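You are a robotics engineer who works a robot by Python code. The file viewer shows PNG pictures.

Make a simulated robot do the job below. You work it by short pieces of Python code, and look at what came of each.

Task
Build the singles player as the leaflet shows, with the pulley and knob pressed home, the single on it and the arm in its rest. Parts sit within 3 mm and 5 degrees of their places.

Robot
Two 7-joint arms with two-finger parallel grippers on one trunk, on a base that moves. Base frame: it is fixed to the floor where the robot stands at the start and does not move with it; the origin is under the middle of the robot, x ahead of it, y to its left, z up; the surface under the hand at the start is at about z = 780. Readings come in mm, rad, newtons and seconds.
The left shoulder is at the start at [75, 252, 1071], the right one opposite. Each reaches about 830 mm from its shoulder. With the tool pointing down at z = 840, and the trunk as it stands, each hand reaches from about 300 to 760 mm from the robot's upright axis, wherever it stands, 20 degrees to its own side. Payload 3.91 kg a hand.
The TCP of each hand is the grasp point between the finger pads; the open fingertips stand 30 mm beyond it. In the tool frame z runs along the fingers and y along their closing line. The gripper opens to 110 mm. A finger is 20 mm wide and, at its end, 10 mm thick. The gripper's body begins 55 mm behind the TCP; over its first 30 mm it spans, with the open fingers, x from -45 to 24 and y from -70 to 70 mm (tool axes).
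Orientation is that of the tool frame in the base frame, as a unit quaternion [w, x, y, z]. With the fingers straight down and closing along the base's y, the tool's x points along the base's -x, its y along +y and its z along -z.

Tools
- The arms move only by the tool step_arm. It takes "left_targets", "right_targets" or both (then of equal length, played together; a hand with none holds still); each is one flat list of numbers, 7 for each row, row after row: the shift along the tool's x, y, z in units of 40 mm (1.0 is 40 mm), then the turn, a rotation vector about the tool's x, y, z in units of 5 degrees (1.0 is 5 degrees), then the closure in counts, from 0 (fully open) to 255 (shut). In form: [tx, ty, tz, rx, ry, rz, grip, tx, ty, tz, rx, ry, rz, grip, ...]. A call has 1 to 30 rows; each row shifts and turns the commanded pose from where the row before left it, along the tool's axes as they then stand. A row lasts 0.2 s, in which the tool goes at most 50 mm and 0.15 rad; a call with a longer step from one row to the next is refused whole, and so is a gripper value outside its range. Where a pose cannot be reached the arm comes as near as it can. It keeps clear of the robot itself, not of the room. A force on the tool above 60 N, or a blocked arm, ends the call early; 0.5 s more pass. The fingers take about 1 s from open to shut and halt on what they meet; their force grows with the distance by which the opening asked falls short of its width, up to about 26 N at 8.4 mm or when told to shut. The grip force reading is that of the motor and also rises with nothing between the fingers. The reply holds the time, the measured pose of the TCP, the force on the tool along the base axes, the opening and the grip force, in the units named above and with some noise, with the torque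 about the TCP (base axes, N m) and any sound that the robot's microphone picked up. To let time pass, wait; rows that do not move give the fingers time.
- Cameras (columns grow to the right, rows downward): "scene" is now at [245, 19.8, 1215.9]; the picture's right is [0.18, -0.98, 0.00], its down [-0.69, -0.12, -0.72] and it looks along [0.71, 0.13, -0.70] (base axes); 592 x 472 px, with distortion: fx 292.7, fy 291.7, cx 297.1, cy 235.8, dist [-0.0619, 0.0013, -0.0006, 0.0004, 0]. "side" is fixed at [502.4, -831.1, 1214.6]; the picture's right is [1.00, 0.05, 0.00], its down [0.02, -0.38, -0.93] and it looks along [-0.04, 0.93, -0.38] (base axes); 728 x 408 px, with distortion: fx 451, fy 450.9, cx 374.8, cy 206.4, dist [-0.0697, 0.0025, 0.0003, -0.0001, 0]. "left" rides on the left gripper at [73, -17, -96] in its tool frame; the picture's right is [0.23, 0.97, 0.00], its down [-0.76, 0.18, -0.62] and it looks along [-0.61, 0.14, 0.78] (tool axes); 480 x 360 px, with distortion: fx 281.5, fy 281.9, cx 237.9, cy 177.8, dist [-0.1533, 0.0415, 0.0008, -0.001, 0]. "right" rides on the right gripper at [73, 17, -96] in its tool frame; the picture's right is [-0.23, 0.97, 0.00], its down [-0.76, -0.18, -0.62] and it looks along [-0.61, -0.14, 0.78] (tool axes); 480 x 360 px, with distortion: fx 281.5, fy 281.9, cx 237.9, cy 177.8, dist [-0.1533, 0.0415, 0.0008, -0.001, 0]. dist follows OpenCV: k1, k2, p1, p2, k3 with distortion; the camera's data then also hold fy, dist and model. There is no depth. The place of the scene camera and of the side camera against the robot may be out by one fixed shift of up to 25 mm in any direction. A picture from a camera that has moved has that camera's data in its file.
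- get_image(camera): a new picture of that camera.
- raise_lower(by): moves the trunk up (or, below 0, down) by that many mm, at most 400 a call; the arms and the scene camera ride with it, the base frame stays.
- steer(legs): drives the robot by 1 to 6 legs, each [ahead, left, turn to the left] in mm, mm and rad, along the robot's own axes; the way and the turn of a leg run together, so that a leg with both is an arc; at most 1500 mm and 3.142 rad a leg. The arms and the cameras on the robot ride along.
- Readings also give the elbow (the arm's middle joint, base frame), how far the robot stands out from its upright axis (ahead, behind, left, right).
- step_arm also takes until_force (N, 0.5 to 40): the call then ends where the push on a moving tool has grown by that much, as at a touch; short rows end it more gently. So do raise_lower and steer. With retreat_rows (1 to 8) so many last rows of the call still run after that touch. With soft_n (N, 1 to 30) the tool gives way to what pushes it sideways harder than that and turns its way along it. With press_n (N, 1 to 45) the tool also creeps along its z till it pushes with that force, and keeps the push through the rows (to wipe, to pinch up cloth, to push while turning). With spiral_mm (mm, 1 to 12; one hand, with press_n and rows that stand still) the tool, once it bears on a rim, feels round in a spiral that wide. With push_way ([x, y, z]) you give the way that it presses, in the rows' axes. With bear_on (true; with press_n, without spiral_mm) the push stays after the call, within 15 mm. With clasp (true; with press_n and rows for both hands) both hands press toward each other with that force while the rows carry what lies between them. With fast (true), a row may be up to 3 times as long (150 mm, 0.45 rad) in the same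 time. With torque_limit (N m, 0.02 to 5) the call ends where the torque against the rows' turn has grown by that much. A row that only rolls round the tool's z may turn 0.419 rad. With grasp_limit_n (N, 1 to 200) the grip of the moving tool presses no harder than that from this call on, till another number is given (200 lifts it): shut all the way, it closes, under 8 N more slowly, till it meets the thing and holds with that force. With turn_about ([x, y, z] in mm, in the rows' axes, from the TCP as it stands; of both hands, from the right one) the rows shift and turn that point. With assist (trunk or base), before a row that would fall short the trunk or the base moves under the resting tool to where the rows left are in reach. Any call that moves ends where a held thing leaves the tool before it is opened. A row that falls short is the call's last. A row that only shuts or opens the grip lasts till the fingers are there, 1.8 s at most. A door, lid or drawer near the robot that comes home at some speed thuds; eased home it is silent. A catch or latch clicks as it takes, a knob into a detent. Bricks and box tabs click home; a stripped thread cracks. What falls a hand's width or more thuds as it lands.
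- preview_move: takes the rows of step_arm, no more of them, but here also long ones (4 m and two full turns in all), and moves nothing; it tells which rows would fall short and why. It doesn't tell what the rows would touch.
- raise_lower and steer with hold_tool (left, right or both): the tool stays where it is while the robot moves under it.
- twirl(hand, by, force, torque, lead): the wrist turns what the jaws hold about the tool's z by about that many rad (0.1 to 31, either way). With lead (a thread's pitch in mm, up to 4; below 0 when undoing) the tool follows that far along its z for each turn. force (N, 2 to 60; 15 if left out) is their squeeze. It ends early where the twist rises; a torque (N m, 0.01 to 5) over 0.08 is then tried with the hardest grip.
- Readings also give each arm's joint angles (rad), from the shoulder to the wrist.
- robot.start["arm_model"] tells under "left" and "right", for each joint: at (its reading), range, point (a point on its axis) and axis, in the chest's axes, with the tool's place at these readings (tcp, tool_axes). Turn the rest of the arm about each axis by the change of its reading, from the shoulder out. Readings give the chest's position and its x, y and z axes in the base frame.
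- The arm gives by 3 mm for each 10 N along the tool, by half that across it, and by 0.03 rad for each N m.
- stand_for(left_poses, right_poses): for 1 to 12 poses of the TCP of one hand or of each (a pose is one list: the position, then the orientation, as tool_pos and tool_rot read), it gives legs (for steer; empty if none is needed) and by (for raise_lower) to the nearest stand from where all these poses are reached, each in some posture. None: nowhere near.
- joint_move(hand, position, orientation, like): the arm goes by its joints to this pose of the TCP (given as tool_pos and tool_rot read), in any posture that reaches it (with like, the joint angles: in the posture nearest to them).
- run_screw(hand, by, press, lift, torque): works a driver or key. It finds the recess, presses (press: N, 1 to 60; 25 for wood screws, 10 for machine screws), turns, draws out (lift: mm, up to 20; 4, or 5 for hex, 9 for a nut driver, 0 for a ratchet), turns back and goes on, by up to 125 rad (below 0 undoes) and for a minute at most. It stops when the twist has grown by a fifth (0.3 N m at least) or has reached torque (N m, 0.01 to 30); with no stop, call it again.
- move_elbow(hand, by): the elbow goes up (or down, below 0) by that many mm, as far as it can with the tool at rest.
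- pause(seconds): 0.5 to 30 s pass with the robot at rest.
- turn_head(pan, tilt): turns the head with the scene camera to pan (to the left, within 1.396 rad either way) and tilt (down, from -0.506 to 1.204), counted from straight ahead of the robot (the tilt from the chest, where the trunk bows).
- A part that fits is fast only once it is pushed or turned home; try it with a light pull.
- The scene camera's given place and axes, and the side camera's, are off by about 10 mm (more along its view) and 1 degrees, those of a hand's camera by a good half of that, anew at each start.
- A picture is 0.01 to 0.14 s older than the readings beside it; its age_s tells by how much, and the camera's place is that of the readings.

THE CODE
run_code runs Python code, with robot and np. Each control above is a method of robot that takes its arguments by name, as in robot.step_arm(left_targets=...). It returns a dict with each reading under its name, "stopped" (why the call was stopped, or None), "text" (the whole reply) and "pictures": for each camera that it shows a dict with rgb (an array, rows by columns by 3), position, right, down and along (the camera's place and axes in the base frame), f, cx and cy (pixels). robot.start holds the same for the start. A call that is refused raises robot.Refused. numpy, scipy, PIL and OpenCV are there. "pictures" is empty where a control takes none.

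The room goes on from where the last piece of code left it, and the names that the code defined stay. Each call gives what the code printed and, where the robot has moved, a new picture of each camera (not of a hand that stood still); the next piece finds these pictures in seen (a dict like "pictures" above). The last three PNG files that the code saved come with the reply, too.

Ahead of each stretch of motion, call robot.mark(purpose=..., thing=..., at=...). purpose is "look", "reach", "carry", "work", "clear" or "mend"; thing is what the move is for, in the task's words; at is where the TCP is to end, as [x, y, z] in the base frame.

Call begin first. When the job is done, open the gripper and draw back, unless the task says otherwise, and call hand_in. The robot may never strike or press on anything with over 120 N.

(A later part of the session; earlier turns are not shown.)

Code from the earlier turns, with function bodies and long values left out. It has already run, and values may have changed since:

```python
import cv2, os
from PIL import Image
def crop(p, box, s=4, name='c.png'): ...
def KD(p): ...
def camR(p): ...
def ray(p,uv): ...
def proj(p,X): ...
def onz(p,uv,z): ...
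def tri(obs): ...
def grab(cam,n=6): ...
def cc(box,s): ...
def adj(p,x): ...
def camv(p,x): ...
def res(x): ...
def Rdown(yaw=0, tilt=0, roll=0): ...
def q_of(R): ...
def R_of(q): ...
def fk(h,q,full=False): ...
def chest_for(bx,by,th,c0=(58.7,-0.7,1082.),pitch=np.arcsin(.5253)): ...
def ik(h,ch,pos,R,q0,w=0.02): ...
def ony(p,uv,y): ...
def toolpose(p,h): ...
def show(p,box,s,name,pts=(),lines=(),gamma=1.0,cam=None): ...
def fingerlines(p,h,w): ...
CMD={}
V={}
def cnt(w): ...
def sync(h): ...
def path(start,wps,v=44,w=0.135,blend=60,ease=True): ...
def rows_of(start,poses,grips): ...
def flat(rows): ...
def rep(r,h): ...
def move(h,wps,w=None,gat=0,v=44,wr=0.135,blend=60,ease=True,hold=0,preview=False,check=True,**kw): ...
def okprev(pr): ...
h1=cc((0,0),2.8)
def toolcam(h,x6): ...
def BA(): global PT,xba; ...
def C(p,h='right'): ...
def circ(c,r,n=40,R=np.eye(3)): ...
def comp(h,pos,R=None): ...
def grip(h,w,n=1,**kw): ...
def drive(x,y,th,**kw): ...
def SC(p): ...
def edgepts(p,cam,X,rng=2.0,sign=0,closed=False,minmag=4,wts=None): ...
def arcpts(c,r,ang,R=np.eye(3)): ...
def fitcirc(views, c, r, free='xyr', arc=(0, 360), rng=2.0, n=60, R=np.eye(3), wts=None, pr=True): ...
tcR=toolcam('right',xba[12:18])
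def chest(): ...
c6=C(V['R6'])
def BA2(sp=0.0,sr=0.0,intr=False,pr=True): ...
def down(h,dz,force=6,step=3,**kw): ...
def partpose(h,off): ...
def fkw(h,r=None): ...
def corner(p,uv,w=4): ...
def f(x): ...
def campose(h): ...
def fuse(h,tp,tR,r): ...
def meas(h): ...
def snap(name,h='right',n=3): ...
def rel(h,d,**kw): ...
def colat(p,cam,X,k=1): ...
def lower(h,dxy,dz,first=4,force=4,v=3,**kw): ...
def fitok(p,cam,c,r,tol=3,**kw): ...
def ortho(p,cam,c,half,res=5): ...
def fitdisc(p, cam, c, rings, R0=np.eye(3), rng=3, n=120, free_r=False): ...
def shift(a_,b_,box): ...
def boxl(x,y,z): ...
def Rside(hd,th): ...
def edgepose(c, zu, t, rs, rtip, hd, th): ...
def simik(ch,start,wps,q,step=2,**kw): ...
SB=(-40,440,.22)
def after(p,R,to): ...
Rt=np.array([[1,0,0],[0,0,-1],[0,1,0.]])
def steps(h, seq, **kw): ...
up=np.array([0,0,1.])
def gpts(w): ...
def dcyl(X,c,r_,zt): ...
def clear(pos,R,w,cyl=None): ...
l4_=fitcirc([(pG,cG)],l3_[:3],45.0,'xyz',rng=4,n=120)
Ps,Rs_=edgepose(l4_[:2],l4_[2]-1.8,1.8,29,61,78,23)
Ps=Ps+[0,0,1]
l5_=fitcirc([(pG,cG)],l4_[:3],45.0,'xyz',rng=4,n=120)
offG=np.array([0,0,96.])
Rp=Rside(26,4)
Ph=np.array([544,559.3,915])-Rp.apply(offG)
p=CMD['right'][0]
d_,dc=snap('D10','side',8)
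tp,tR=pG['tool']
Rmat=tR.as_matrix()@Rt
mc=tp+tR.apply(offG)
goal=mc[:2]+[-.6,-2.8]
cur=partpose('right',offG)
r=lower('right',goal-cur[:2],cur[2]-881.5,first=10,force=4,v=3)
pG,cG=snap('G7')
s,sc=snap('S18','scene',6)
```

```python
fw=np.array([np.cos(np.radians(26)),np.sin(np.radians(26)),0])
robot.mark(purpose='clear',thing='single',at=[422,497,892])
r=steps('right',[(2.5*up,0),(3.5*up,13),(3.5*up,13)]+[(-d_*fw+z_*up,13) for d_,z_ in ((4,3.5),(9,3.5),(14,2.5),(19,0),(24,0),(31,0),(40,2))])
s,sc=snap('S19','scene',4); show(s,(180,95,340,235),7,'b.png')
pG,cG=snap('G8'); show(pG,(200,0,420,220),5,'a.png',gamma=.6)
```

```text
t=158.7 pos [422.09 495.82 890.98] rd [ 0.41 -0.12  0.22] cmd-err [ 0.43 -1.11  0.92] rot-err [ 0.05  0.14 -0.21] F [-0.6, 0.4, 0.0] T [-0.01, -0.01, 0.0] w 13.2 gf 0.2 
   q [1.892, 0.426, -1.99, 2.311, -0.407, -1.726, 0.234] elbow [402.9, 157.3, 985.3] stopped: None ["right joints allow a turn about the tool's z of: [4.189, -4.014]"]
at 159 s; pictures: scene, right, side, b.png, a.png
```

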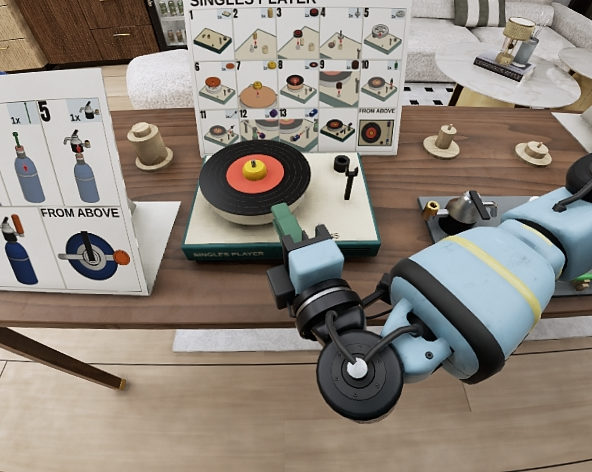

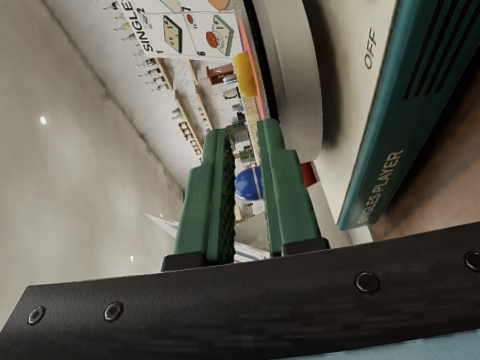

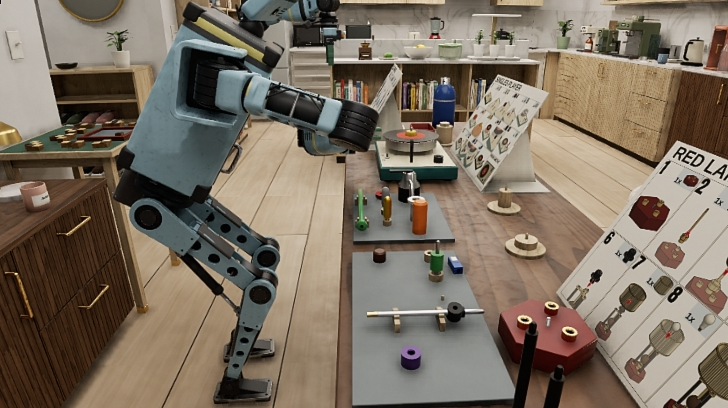

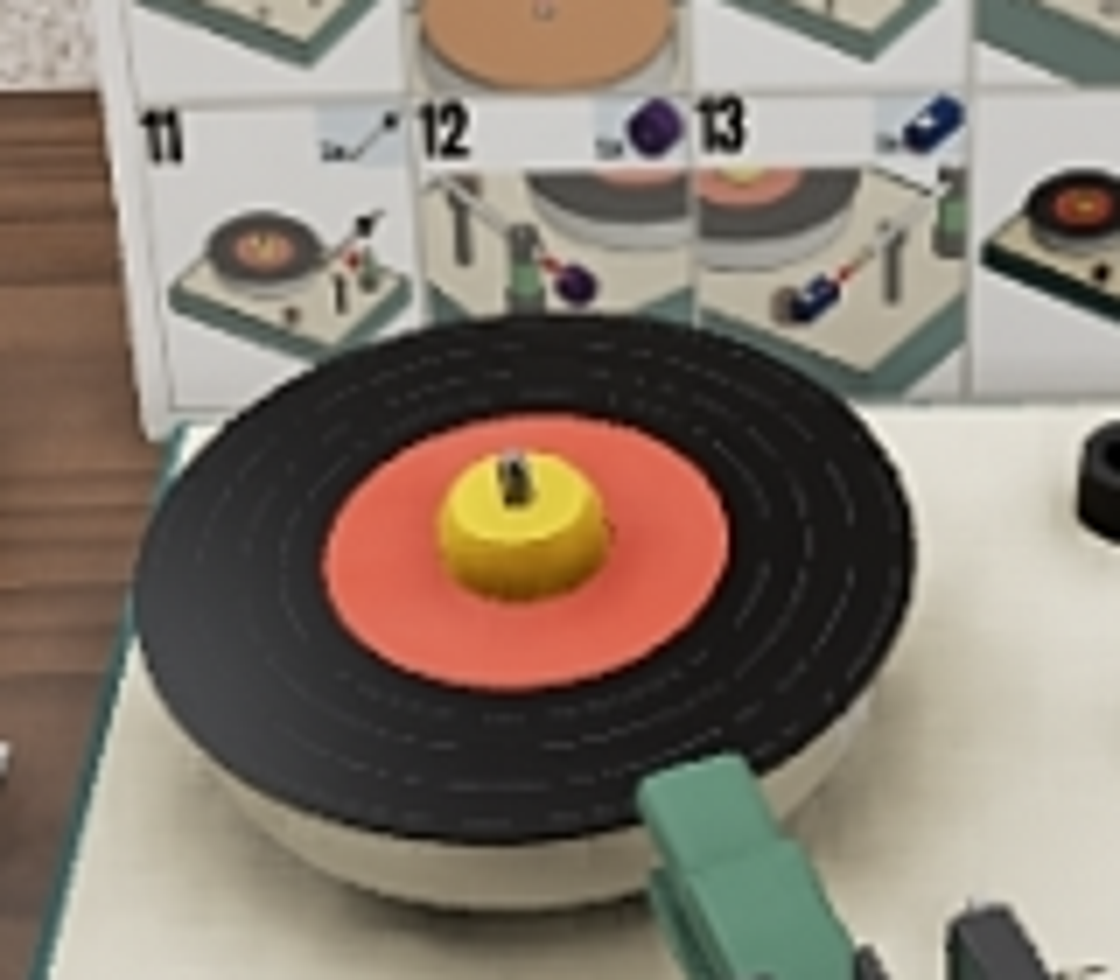

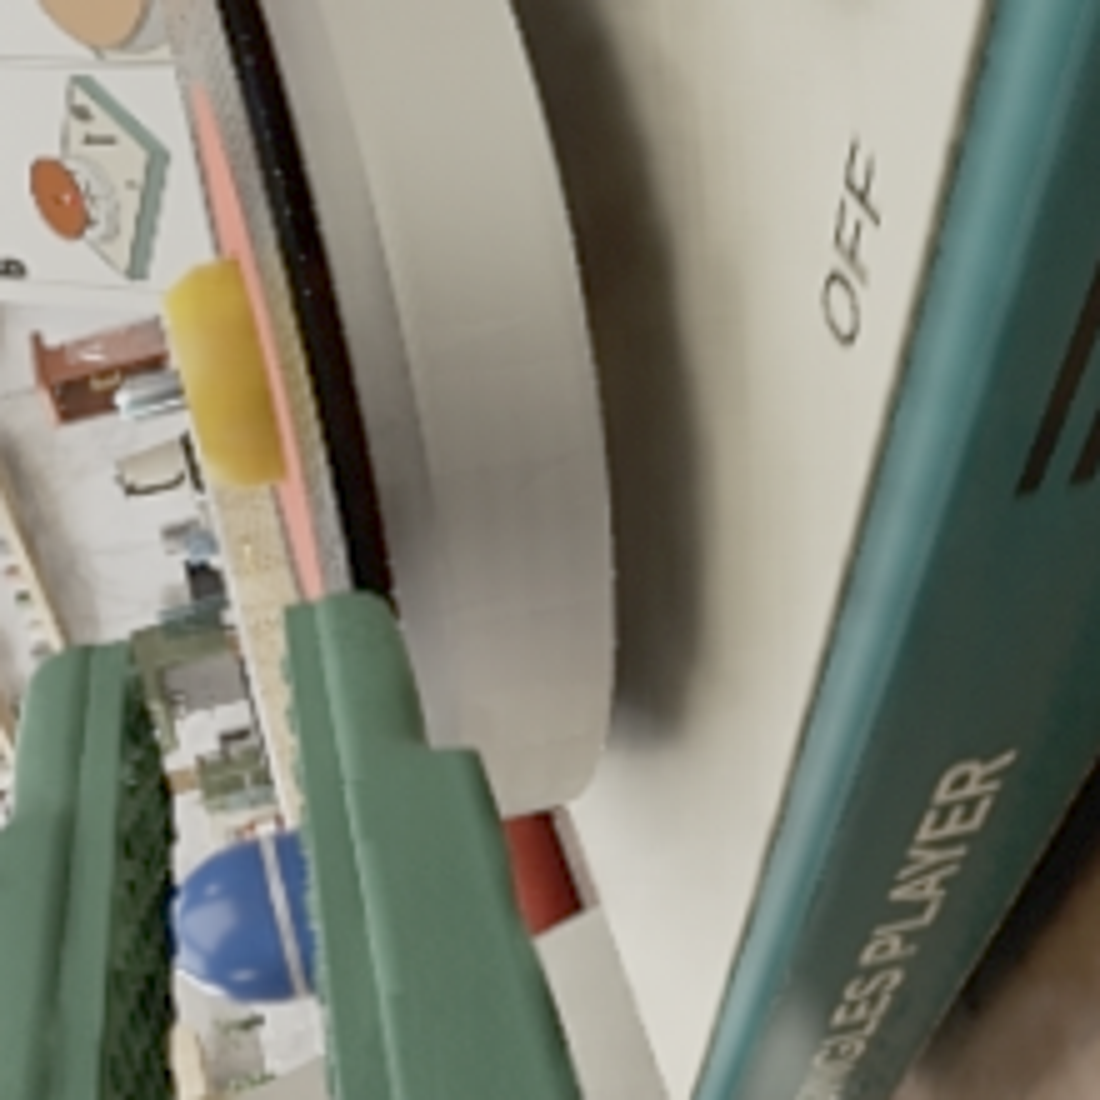

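```python
kn=fitcirc([(V['P1'],C(V['P1'])),(V['P3'],C(V['P3'])),(V['R0'],C(V['R0']))],[473.2,-96.7,809],9.5,'xyzr',rng=2.5)
robot.mark(purpose='reach',thing='knob',at=[473,-97,824])
p=CMD['right'][0]
r=move('right',[(p+[0,-6,75],None),([465,340,985],Rdown(0,30,-30)),([474,-70,950],Rdown(-30)),([kn[0],kn[1],915],None),([kn[0],kn[1],862],None)],w=44,gat=3,blend=[35,80,40,20])
pK,cK=snap('K1'); k1=fitcirc([(pK,cK)],kn[:3],kn[3],'xyr',rng=3)
show(pK,(170,40,320,170),7,'a.png',cam=cK,lines=[circ(k1[:3],k1[3]),circ([k1[0],k1[1],790.5],11.5)],gamma=.6)
def zoomrot(p,box,s): return np.array(Image.fromarray(p['rgb']).crop(box).rotate(180).resize(((box[2]-box[0])*s,(box[3]-box[1])*s),Image.LANCZOS))
Image.fromarray(np.hstack([zoomrot(V['Y4'],(215,185,295,270),9),zoomrot(V['Y4'],(35,200,100,285),9)])).save('b.png')
```

```text
circle [473.82 -96.84 811.8    9.05] n 147 med 0.29
t=164.5 pos [474.45 -97.76 859.67] rd [-1.55  0.56  0.03] cmd-err [ 0.64 -0.92 -2.33] rot-err [0.05 0.16 0.14] F [0.3, -0.2, 0.0] T [0.01, -0.02, 0.0] w 44.1 gf 0.0 
   q [1.782, 1.618, -1.306, 1.574, 1.588, -1.496, 0.688] elbow [165.8, -118.7, 1075.1] stopped: None ["right joints allow a turn about the tool's z of: [2.269, -3.665]"]
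circle [472.23 -96.9  811.8    9.39] n 53 med 0.25
at 165 s; pictures: scene, right, side, a.png, b.png
```

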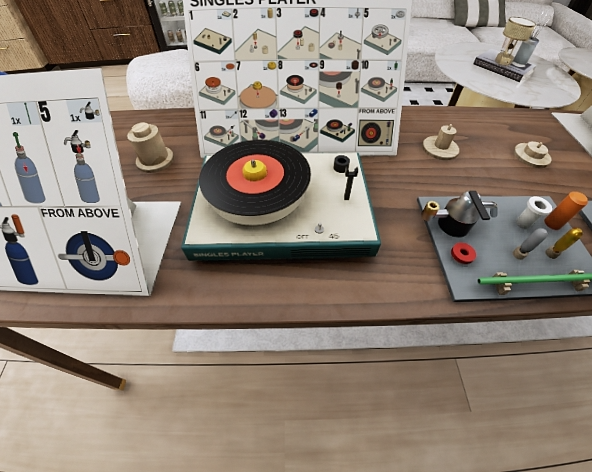

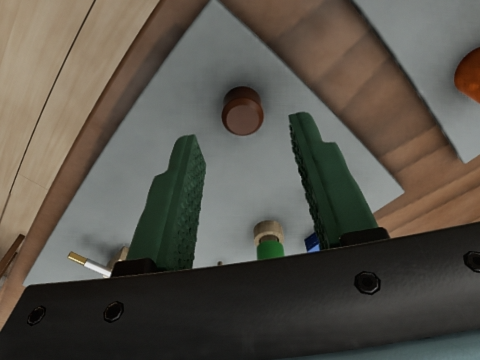

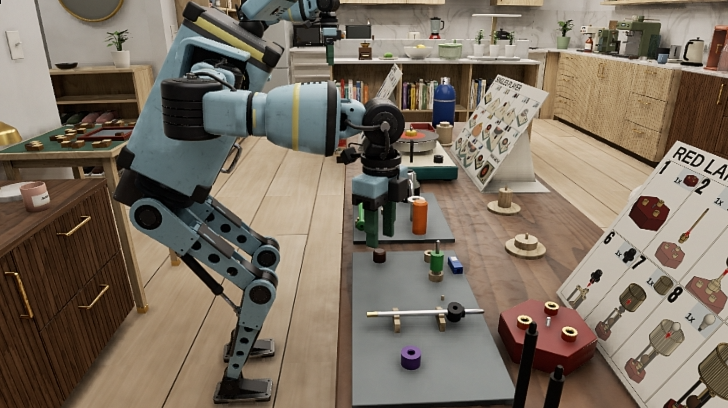

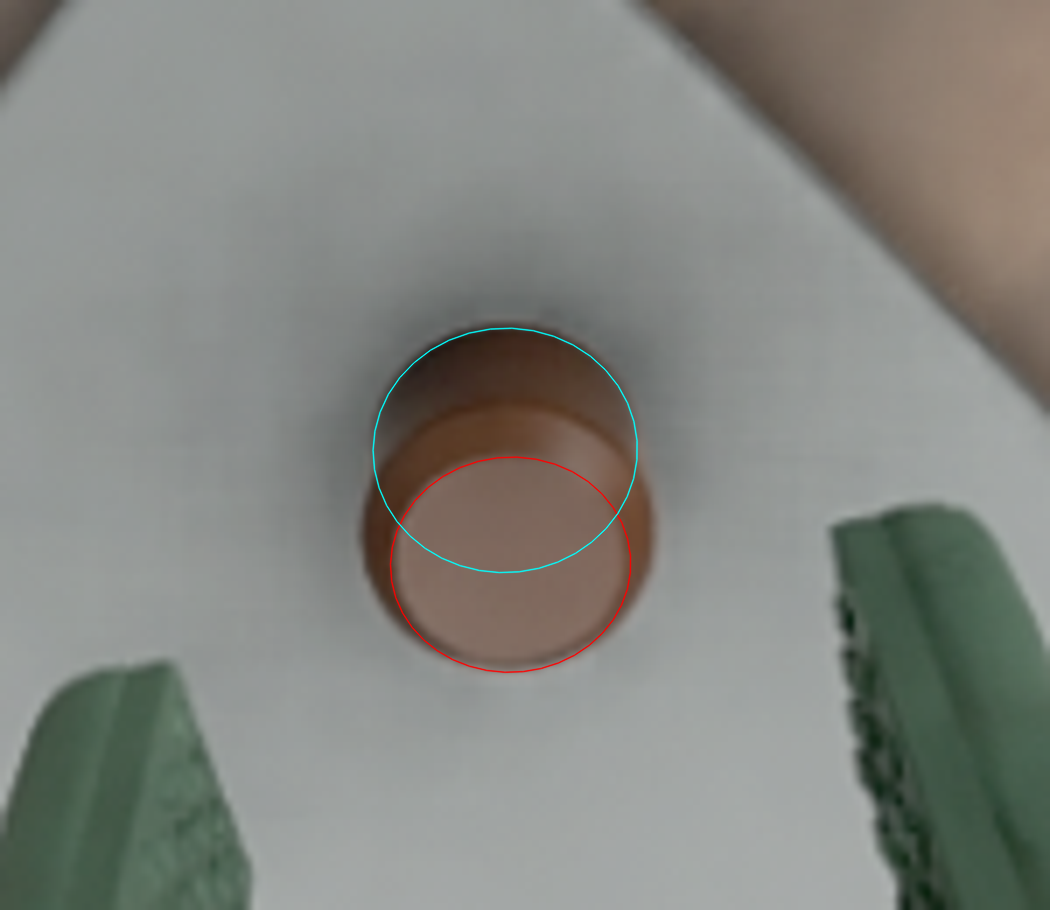

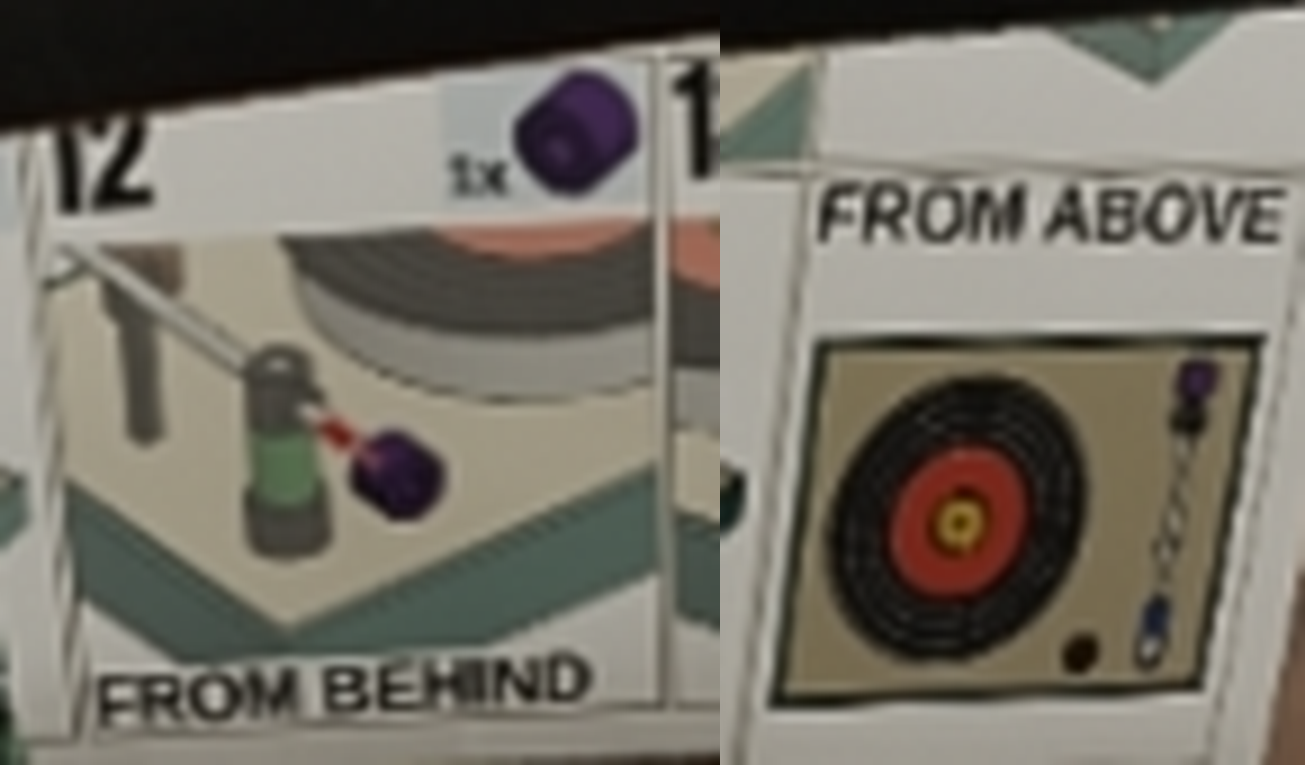

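```python
kb=fitcirc([(pK,cK)],[472.5,-97,790],12,'xy',arc=(-75,75)); kt=fitcirc([(pK,cK)],[472.9,-97.3,810],9,'xyr',rng=1.2)
ktip=tri([(c6,h1(285,76)),(C(V['M7']),cc((180,0),4)(912,40))]); print('knob pin tip',ktip, onz(c6,h1(301,67),833))
r=move('right',[comp('right',[kt[0],kt[1],823.5],Rdown(-30))],v=14,w=40)
pK2,cK2=snap('K2'); z,ok=fitok(pK2,cK2,kb[:3],12,arc=(-75,75))
if ok:
    r=grip('right',0); pK3,cK3=snap('K3'); zk=pK3['tool'][0][2]-790
    kb3=fitcirc([(pK3,tcR)],[0,0,zk],12,'xy',arc=(-65,65),rng=4); kt3=fitcirc([(pK3,tcR)],[kb3[0],0,zk-20],9,'xyr',rng=1.5)
    if 21<r['right_width']<26:
        robot.mark(purpose='carry',thing='knob',at=[473,451,867])
        p=CMD['right'][0]; kp=ktip[0]
        r=move('right',[(p+[0,0,115],None),([480,200,960],Rdown(-5)),([kp[0],kp[1]-5,955],Rdown(25)),([kp[0],kp[1],915],None)],blend=[50,80,30])
        pK4,cK4=snap('K4')
        show(pK4,(170,30,320,190),6,'a.png',cam=cK4,pts=[kp],gamma=.8)
```

```text
circle [472.55 -97.13 790.    12.  ] n 60 med 0.1
circle [472.49 -97.18 810.     9.06] n 44 med 0.1
knob pin tip (array([473.11, 452.47, 842.09]), [array([-0.5,  1. ]), array([1.8, 3.2])]) [471.82 454.12 833.  ]
t=165.7 pos [471.25 -97.48 825.8 ] rd [0.05 0.28 0.1 ] cmd-err [-0.59 -1.22 -0.03] rot-err [ 0.13  0.02 -0.06] F [0.8, -0.5, -0.1] T [0.0, 0.0, -0.01] w 40.3 gf 0.0 
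   q [1.721, 1.62, -1.351, 1.58, 1.59, -1.384, 0.696] elbow [164.9, -117.7, 1070.1] stopped: None ["right joints allow a turn about the tool's z of: [2.269, -3.665]"]
circle [473.22 -97.05 790.    12.  ] n 60 med 0.1
t=166.5 pos [471.36 -96.89 825.94] rd [0.44 0.19 0.26] cmd-err [-0.49 -0.64  0.11] rot-err [ 0.15 -0.03 -0.06] F [-0.1, 0.3, 0.0] T [0.02, -0.03, 0.02] w 23.1 gf 26.2 
   q [1.721, 1.62, -1.351, 1.581, 1.59, -1.384, 0.698] elbow [164.9, -117.7, 1070.1] stopped: None ["right joints allow a turn about the tool's z of: [2.269, -3.665]"]
circle [-2.09 -0.08 35.94 12.  ] n 55 med 0.1
circle [-2.42 -0.2  15.94  9.17] n 53 med 0.1
t=170.6 pos [474.72 452.42 913.06] rd [ 0.58  0.68 -0.46] cmd-err [ 1.61 -0.05 -1.94] rot-err [ 0.15  0.09 -0.16] F [0.9, 0.8, 0.2] T [0.01, 0.02, 0.01] w 23.1 gf 26.2 
   q [2.068, 0.456, -1.4, 1.724, 1.545, -1.721, 1.037] elbow [413.6, 149.4, 1059.9] stopped: None ["right joints allow a turn about the tool's z of: [1.92, -4.014]"]
at 171 s; pictures: scene, right, side, a.png
```

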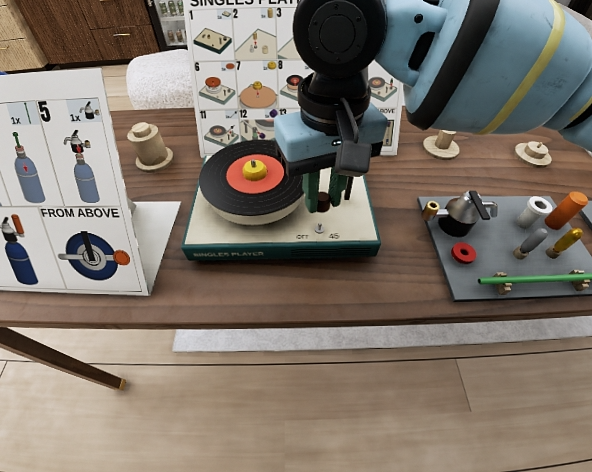

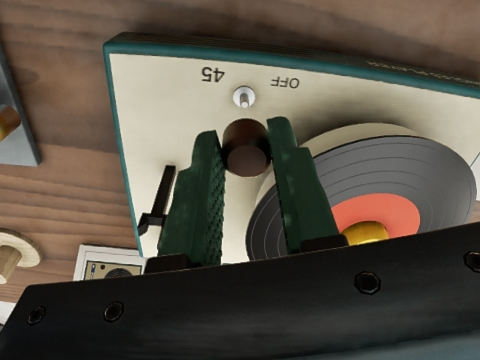

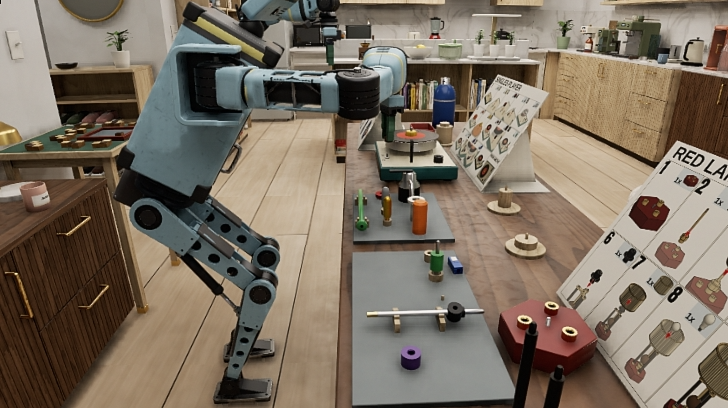

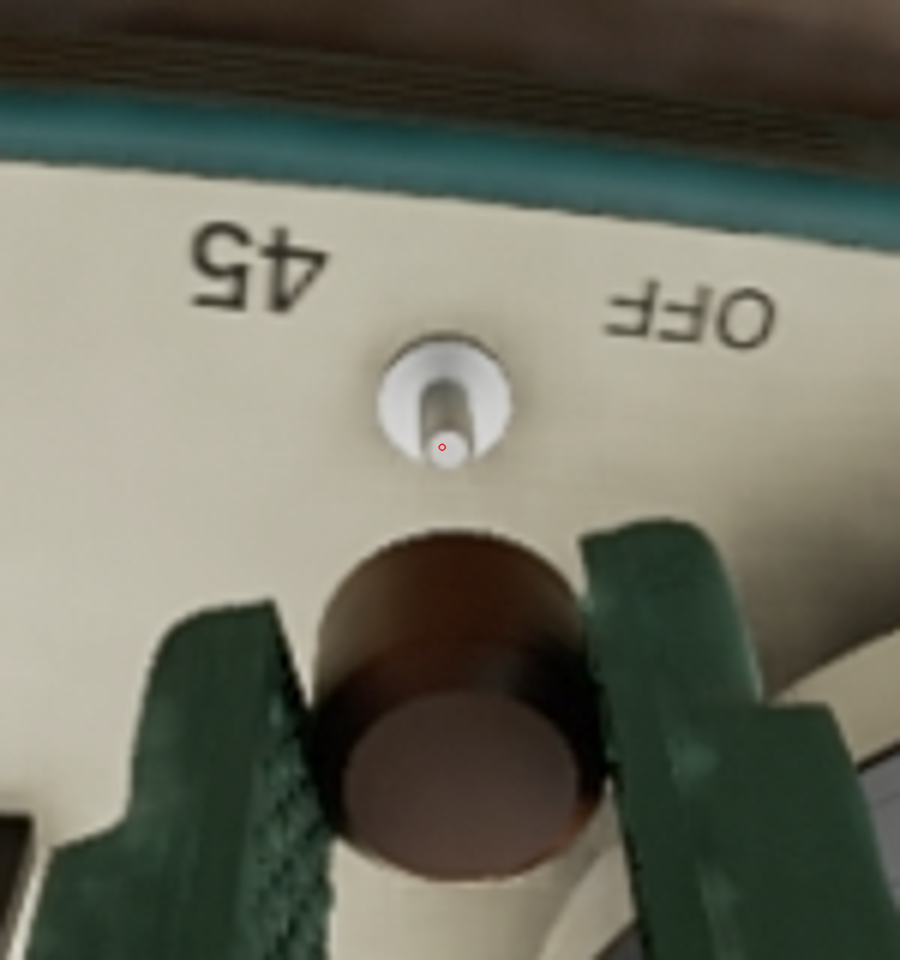

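```python
kc=fitcirc([(pK4,cK4)],[472,452.5,832],7.7,'xyr'); fitcirc([(pK4,cK4),(V['R6'],c6)],kc[:3],kc[3],'xyzr',rng=3)
dr=ray(cK4,cc((170,30),6)(447,450)); o=cK4['position']; tipK=o+dr*((kc[:2]-o[:2])@dr[:2])/(dr[:2]@dr[:2]); print('tip',tipK)
kb4=fitcirc([(pK4,tcR)],kb3[:3],12,'xy',arc=(-80,80)); offK=kb4[:3]
cur=partpose('right',offK); print(cur)
r=rel('right',np.r_[kc[:2]-cur[:2],tipK[2]+5-cur[2]],v=10)
pK5,cK5=snap('K5'); print(partpose('right',offK))
def regz(pa,ca,pb,cb,c_,half=12):
    A=cv2.cvtColor(ortho(pa,ca,c_,half,5),cv2.COLOR_RGB2GRAY).astype(np.float32); B=cv2.cvtColor(ortho(pb,cb,c_,half,5),cv2.COLOR_RGB2GRAY).astype(np.float32)
    cc_,W=cv2.findTransformECC(A,B,np.eye(2,3,dtype=np.float32),cv2.MOTION_TRANSLATION,(3,200,1e-6),None,15); return -W[::-1,2]/5,round(cc_,3)
for uv in ((258,268),(690,315)): print(regz(pK4,cK4,pK5,cK5,onz(cK4,cc((170,30),6)(*uv),830),9))
show(pK5,(170,30,320,190),6,'a.png',cam=cK5,lines=[circ(kc[:3],kc[3])],gamma=.8)
```

```text
circle [472.64 452.99 832.     7.01] n 57 med 0.1
circle [472.83 453.14 831.22   7.  ] n 117 med 0.27
tip [472.68 452.87 843.64]
circle [-2.18 -0.1  35.94 12.  ] n 60 med 0.09
[476.69 453.35 877.12]
t=171.9 pos [469.46 452.31 888.18] rd [-0.06  0.39  0.02] cmd-err [0.4  0.2  1.67] rot-err [ 0.16  0.06 -0.13] F [0.5, -0.2, -0.8] T [-0.02, -0.01, 0.03] w 23.1 gf 26.8 
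   q [2.025, 0.463, -1.419, 1.749, 1.503, -1.688, 1.049] elbow [412.3, 149.0, 1043.8] stopped: None ["right joints allow a turn about the tool's z of: [1.92, -4.014]"]
[471.45 453.24 852.25]
(array([-0.31,  0.59], dtype=float32), 0.954)
(array([-0.6 ,  0.84], dtype=float32), 0.713)
at 172 s; pictures: scene, right, side, a.png
```

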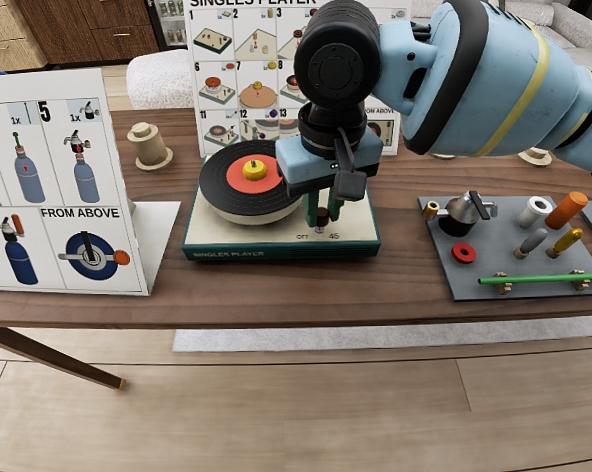

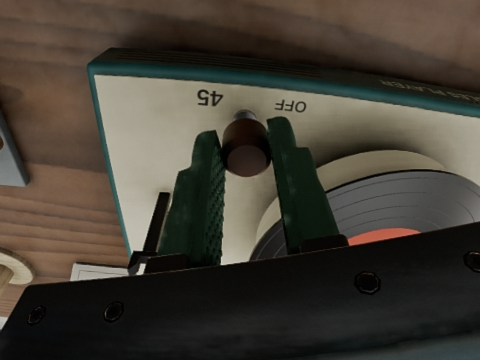

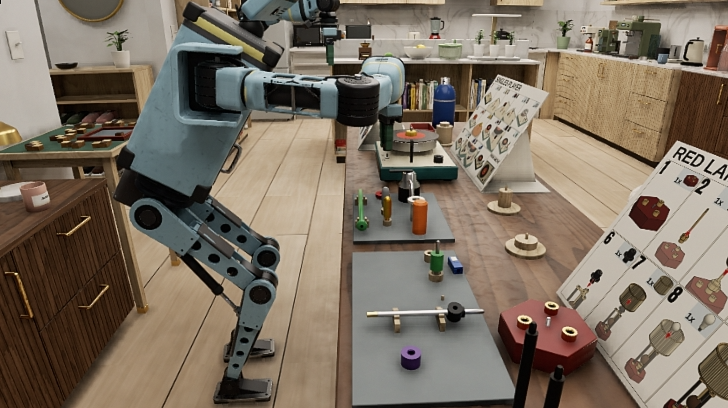

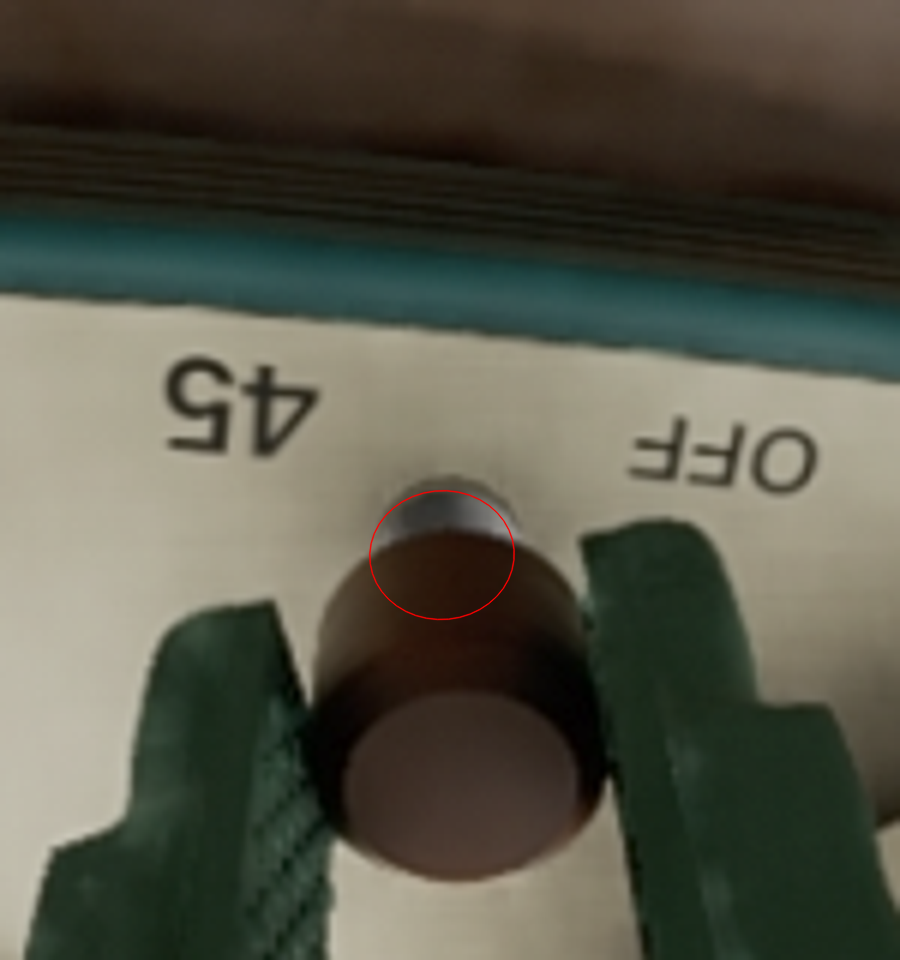

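```python
robot.mark(purpose='work',thing='knob',at=[470.4,452.7,868])
r=lower('right',[0.9,0.4],27,first=3,force=14,v=2.5,hold=2)
pK6,cK6=snap('K6'); print(partpose('right',offK),CMD['right'][0]); fitcirc([(pK6,tcR)],kb3[:3],12,'xy',arc=(-80,80))
show(pK6,(170,70,320,200),6,'a.png',gamma=.7)
```

```text
t=175.0 pos [471.41 452.17 867.17] rd [ 0.39  0.33 -0.47] cmd-err [ 1.44 -0.34  7.65] rot-err [ 0.08  0.26 -0.07] F [-2.9, -0.5, 0.3] T [0.0, 0.08, 0.04] w 23.1 gf 26.1 
   q [1.988, 0.461, -1.435, 1.738, 1.466, -1.663, 1.037] elbow [412.1, 150.6, 1031.6] stopped: stopped in row 13 (right hand): the force on the tool changed by as much as was asked; the commanded pose now lies on the row's line, as far along as the tool got ["right joints allow a turn about the tool's z of: [1.92, -4.014]", 'heard: snap', "stopped in row 13 (right hand): the force on the tool changed by as much as was asked; the commanded pose now lies on the row's line, as far along as the tool got"]
[473.27 453.05 831.22] [471.41 452.17 867.17]
circle [-2.11 -0.16 35.94 12.  ] n 53 med 0.11
at 175 s; pictures: scene, right, side, a.png
```

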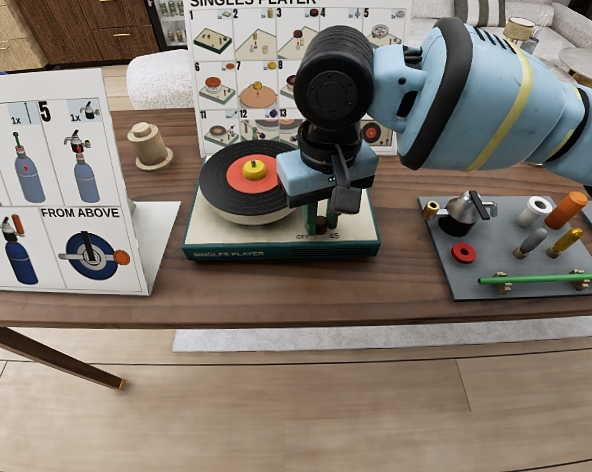

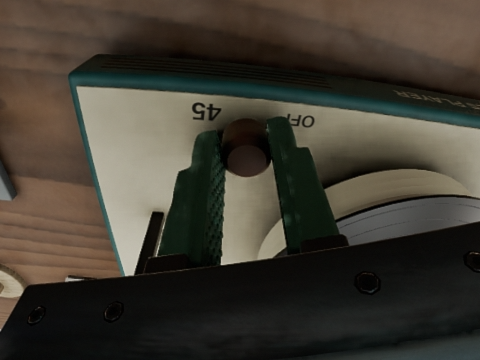

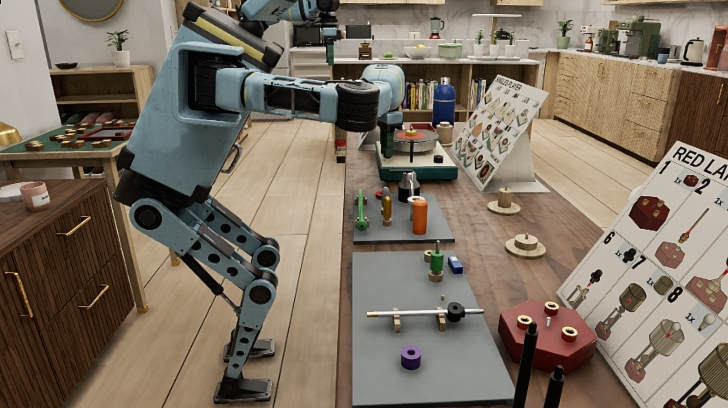

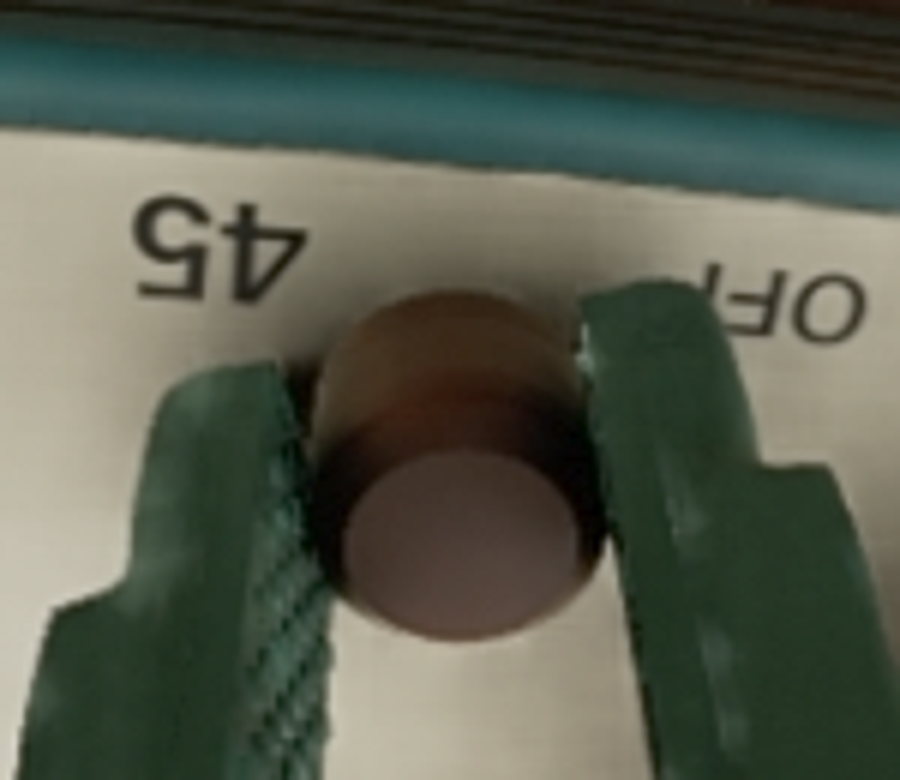

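```python
r=steps('right',[([-.4,0,.4],0),([-.6,0,.8],0)]+[([-.6,0,1.1],0)]*4)
pK7,cK7=snap('K7'); print(regz(pK6,cK6,pK7,cK6,onz(cK4,cc((170,30),6)(258,268),830),9))
```

```text
t=176.2 pos [471.4  452.03 867.14] rd [ 0.3   0.47 -0.44] cmd-err [ 0.59 -0.14 -1.12] rot-err [-0.05 -0.09 -0.08] F [0.7, -2.9, -1.7] T [-0.01, 0.0, 0.02] w 23.1 gf 26.2 
   q [1.988, 0.461, -1.435, 1.74, 1.464, -1.665, 1.04] elbow [412.1, 150.6, 1031.6] stopped: None ["right joints allow a turn about the tool's z of: [1.92, -4.014]"]
(array([ 0.02, -0.02], dtype=float32), 0.999)
at 176 s; pictures: scene, side
```

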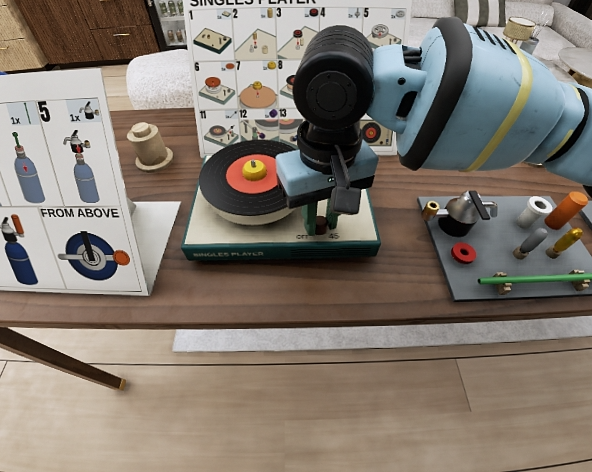

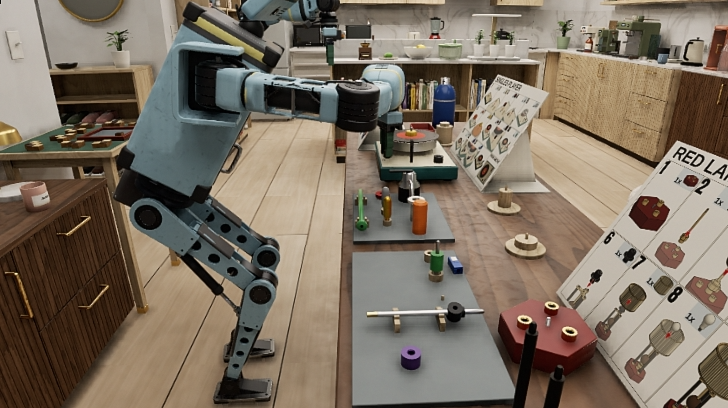

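```python
X,_=tri([(C(V['R1']),h1(762,297)),(C(V['I4']),cc((120,0),5)(568,422))]); print(X,_)
gp=fitcirc([(V[n_],C(V[n_])) for n_ in ('R1','I1','I4')],X,10.5,'xyzr',rng=3)
robot.mark(purpose='clear',thing='knob',at=[471,452,960])
r=grip('right',38)
robot.mark(purpose='reach',thing='arm pillar',at=[572,-157,847])
p=CMD['right'][0]
r=move('right',[(p+[0,0,85],None),([476,410,965],Rdown(10))],blend=30)
SD=(54,259,.30); r=drive(*SD)
r=move('right',[([gp[0]+3,gp[1]+10,962],Rdown(-40)),([gp[0],gp[1],905],None)],w=42,blend=45)
pL,cL=snap('L1'); g1=fitcirc([(pL,cL)],gp[:3],gp[3],'xyr',rng=4)
show(pL,(170,30,320,170),7,'a.png',cam=cL,lines=[circ(g1[:3],g1[3])],pts=[[g1[0],g1[1],864]],gamma=.8)
s,sc=snap('S20','scene',4)
```

```text
[ 573.85 -156.91  839.7 ] [array([ 0.3, -0.4]), array([0.5, 0.8])]
circle [ 573.61 -157.29  839.64   11.08] n 162 med 0.3
t=176.9 pos [470.86 452.83 867.27] rd [-0.46 -0.83 -0.27] cmd-err [ 0.05  0.66 -1.  ] rot-err [ 0.02 -0.03 -0.08] F [0.2, -0.2, -0.6] T [-0.02, -0.02, 0.0] w 37.8 gf 0.2 
   q [1.988, 0.459, -1.433, 1.738, 1.466, -1.665, 1.04] elbow [412.9, 151.9, 1030.5] stopped: None ["right joints allow a turn about the tool's z of: [1.92, -4.014]"]
t=178.5 pos [474.47 409.88 963.93] rd [-0.97 -0.08 -0.33] cmd-err [-1.53 -0.12 -1.07] rot-err [-0.04 -0.28 -0.01] F [-0.1, 0.2, -1.1] T [-0.04, -0.02, 0.03] w 37.8 gf 0.0 
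   q [2.182, 0.569, -1.396, 1.792, 1.66, -1.761, 1.269] elbow [407.1, 114.2, 1092.8] stopped: None ["right joints allow a turn about the tool's z of: [1.745, -4.189]"]
base [52.9, 259.8, 0.298] None L [ 287.26  783.07 1084.82]
t=181.1 pos [568.32 277.32 963.67] rd [0.38 0.38 0.63] cmd-err [0. 0. 0.] rot-err [0. 0. 0.] F [-0.5, 0.3, 0.1] T [0.02, -0.01, 0.04] w 37.8 gf 0.1 
   q [2.182, 0.571, -1.395, 1.792, 1.66, -1.759, 1.267] elbow [525.8, -22.7, 1092.3] stopped: None []
t=184.2 pos [ 575.14 -161.07  907.55] rd [-0.04  0.17  0.55] cmd-err [ 1.54 -3.78  2.55] rot-err [ 0.09 -0.17  0.28] F [0.3, -0.2, -0.2] T [0.01, -0.02, 0.0] w 41.9 gf 0.1 
   q [2.051, 1.676, -1.424, 1.88, 1.6, -1.635, 1.197] elbow [293.2, -282.4, 1076.3] stopped: None ["right joints allow a turn about the tool's z of: [1.745, -4.189]"]
circle [ 573.47 -158.21  839.64   11.08] n 57 med 0.11
at 184 s; pictures: scene, right, left, side, a.png
```

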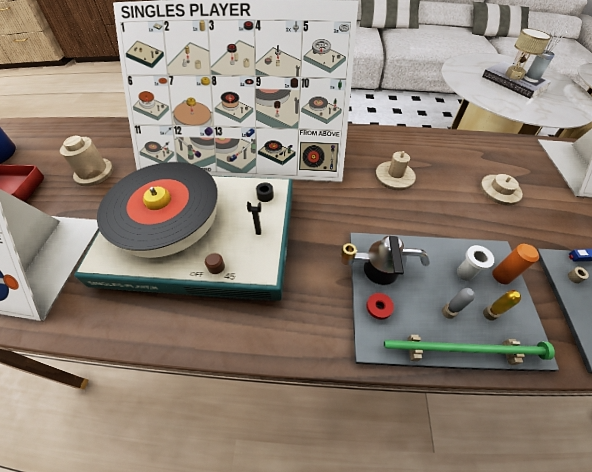

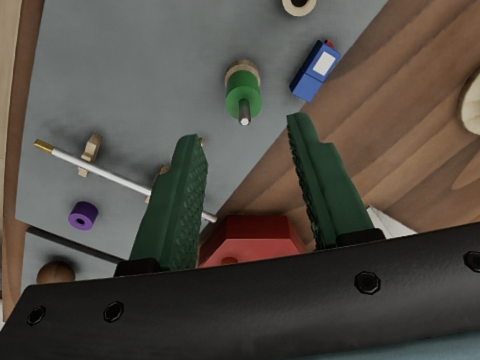

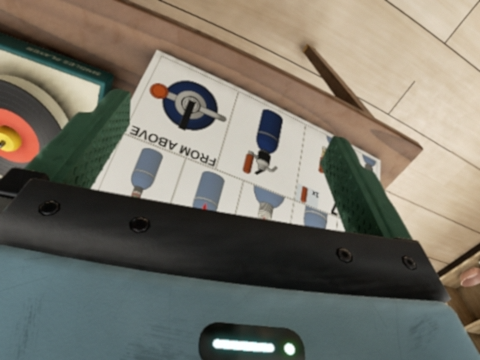

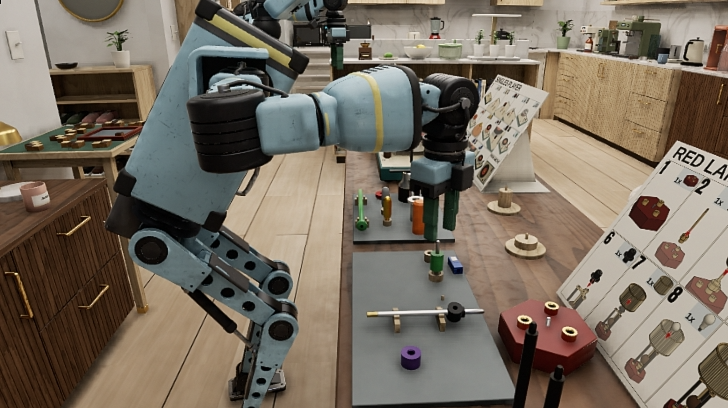

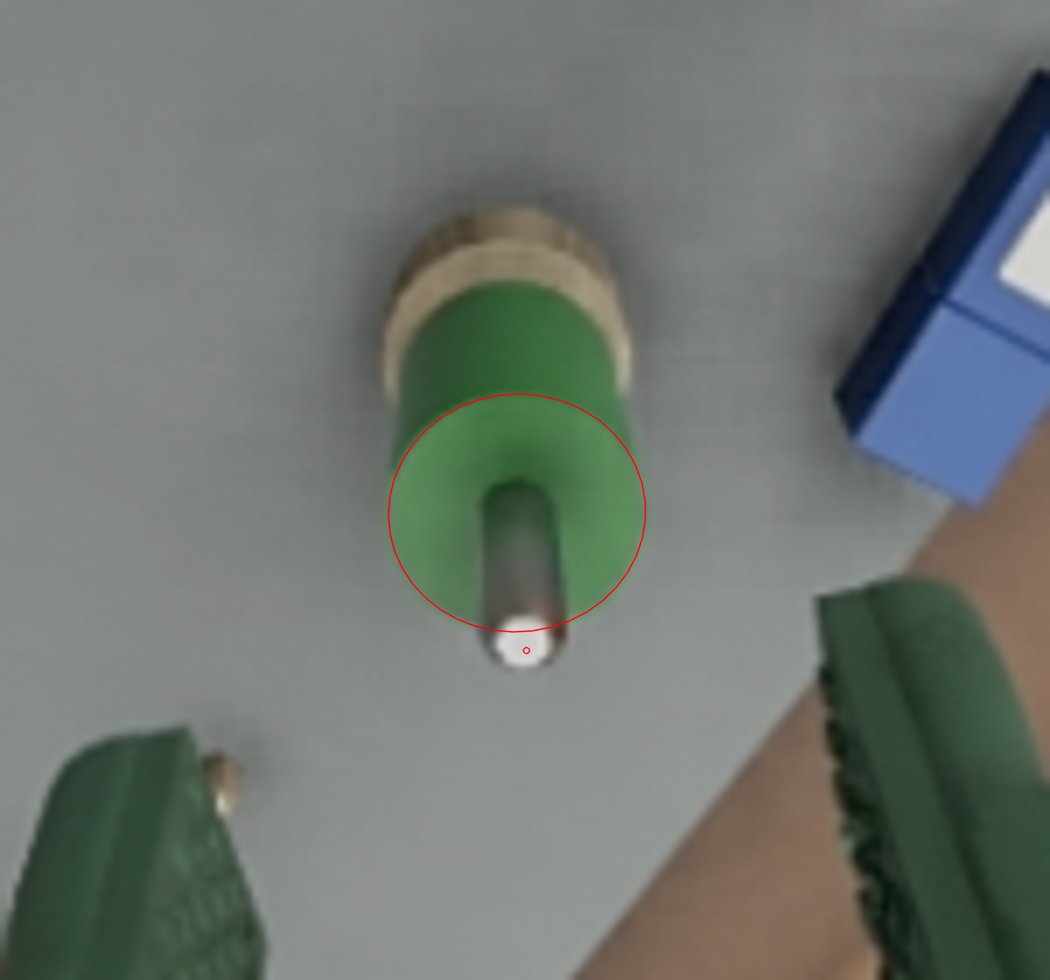

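```python
vs=[(V[n_],C(V[n_])) for n_ in ('R5','R6','P4','P6','T7','Y4','Y6')]
so=fitcirc(vs,[622,417,843],14.3,'xyzr',arc=(100,260),rng=3)
r=move('right',[comp('right',[g1[0],g1[1],893],Rdown(-40)),comp('right',[g1[0],g1[1],846],Rdown(-40))],v=18,blend=0)
pL2,cL2=snap('L2'); z,ok=fitok(pL2,cL2,g1[:3],11.05)
if ok:
    r=grip('right',0); pL3,cL3=snap('L3'); zl=pL3['tool'][0][2]-839.6
    gt=fitcirc([(pL3,tcR)],[0,0,zl],11.05,'xy',rng=4); fitcirc([(pL3,tcR)],gt[:3],11.05,'xyz')
    if 19<r['right_width']<24:
        robot.mark(purpose='carry',thing='arm pillar',at=[622,417,887])
        p=CMD['right'][0]
        r=move('right',[(p+[0,0,125],None),([610,200,985],Rdown(-10)),([so[0],so[1]-3,980],Rdown(20)),([so[0],so[1],935],None)],blend=[55,80,30])
        pL4,cL4=snap('L4')
        show(pL4,(170,30,320,190),6,'a.png',cam=cL4,lines=[circ(so[:3],so[3])],gamma=.5)
        d_,dc=snap('D11','side',8); crop(d_,(410,115,470,175),16,'b.png')
```

```text
circle [618.75 419.44 847.55  13.84] n 375 med 0.42
t=185.8 pos [ 572.67 -154.11  844.59] rd [-0.37  0.01  0.81] cmd-err [0.73 0.32 1.13] rot-err [ 0.14 -0.22  0.04] F [-0.5, 0.8, -0.3] T [-0.02, 0.04, 0.01] w 41.9 gf 0.1 
   q [1.937, 1.669, -1.51, 1.897, 1.548, -1.445, 1.23] elbow [296.0, -282.6, 1072.9] stopped: None ["right joints allow a turn about the tool's z of: [1.745, -4.189]"]
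circle [ 573.25 -158.24  839.64   11.05] n 53 med 0.3
at 186 s; pictures: scene, right, side
```

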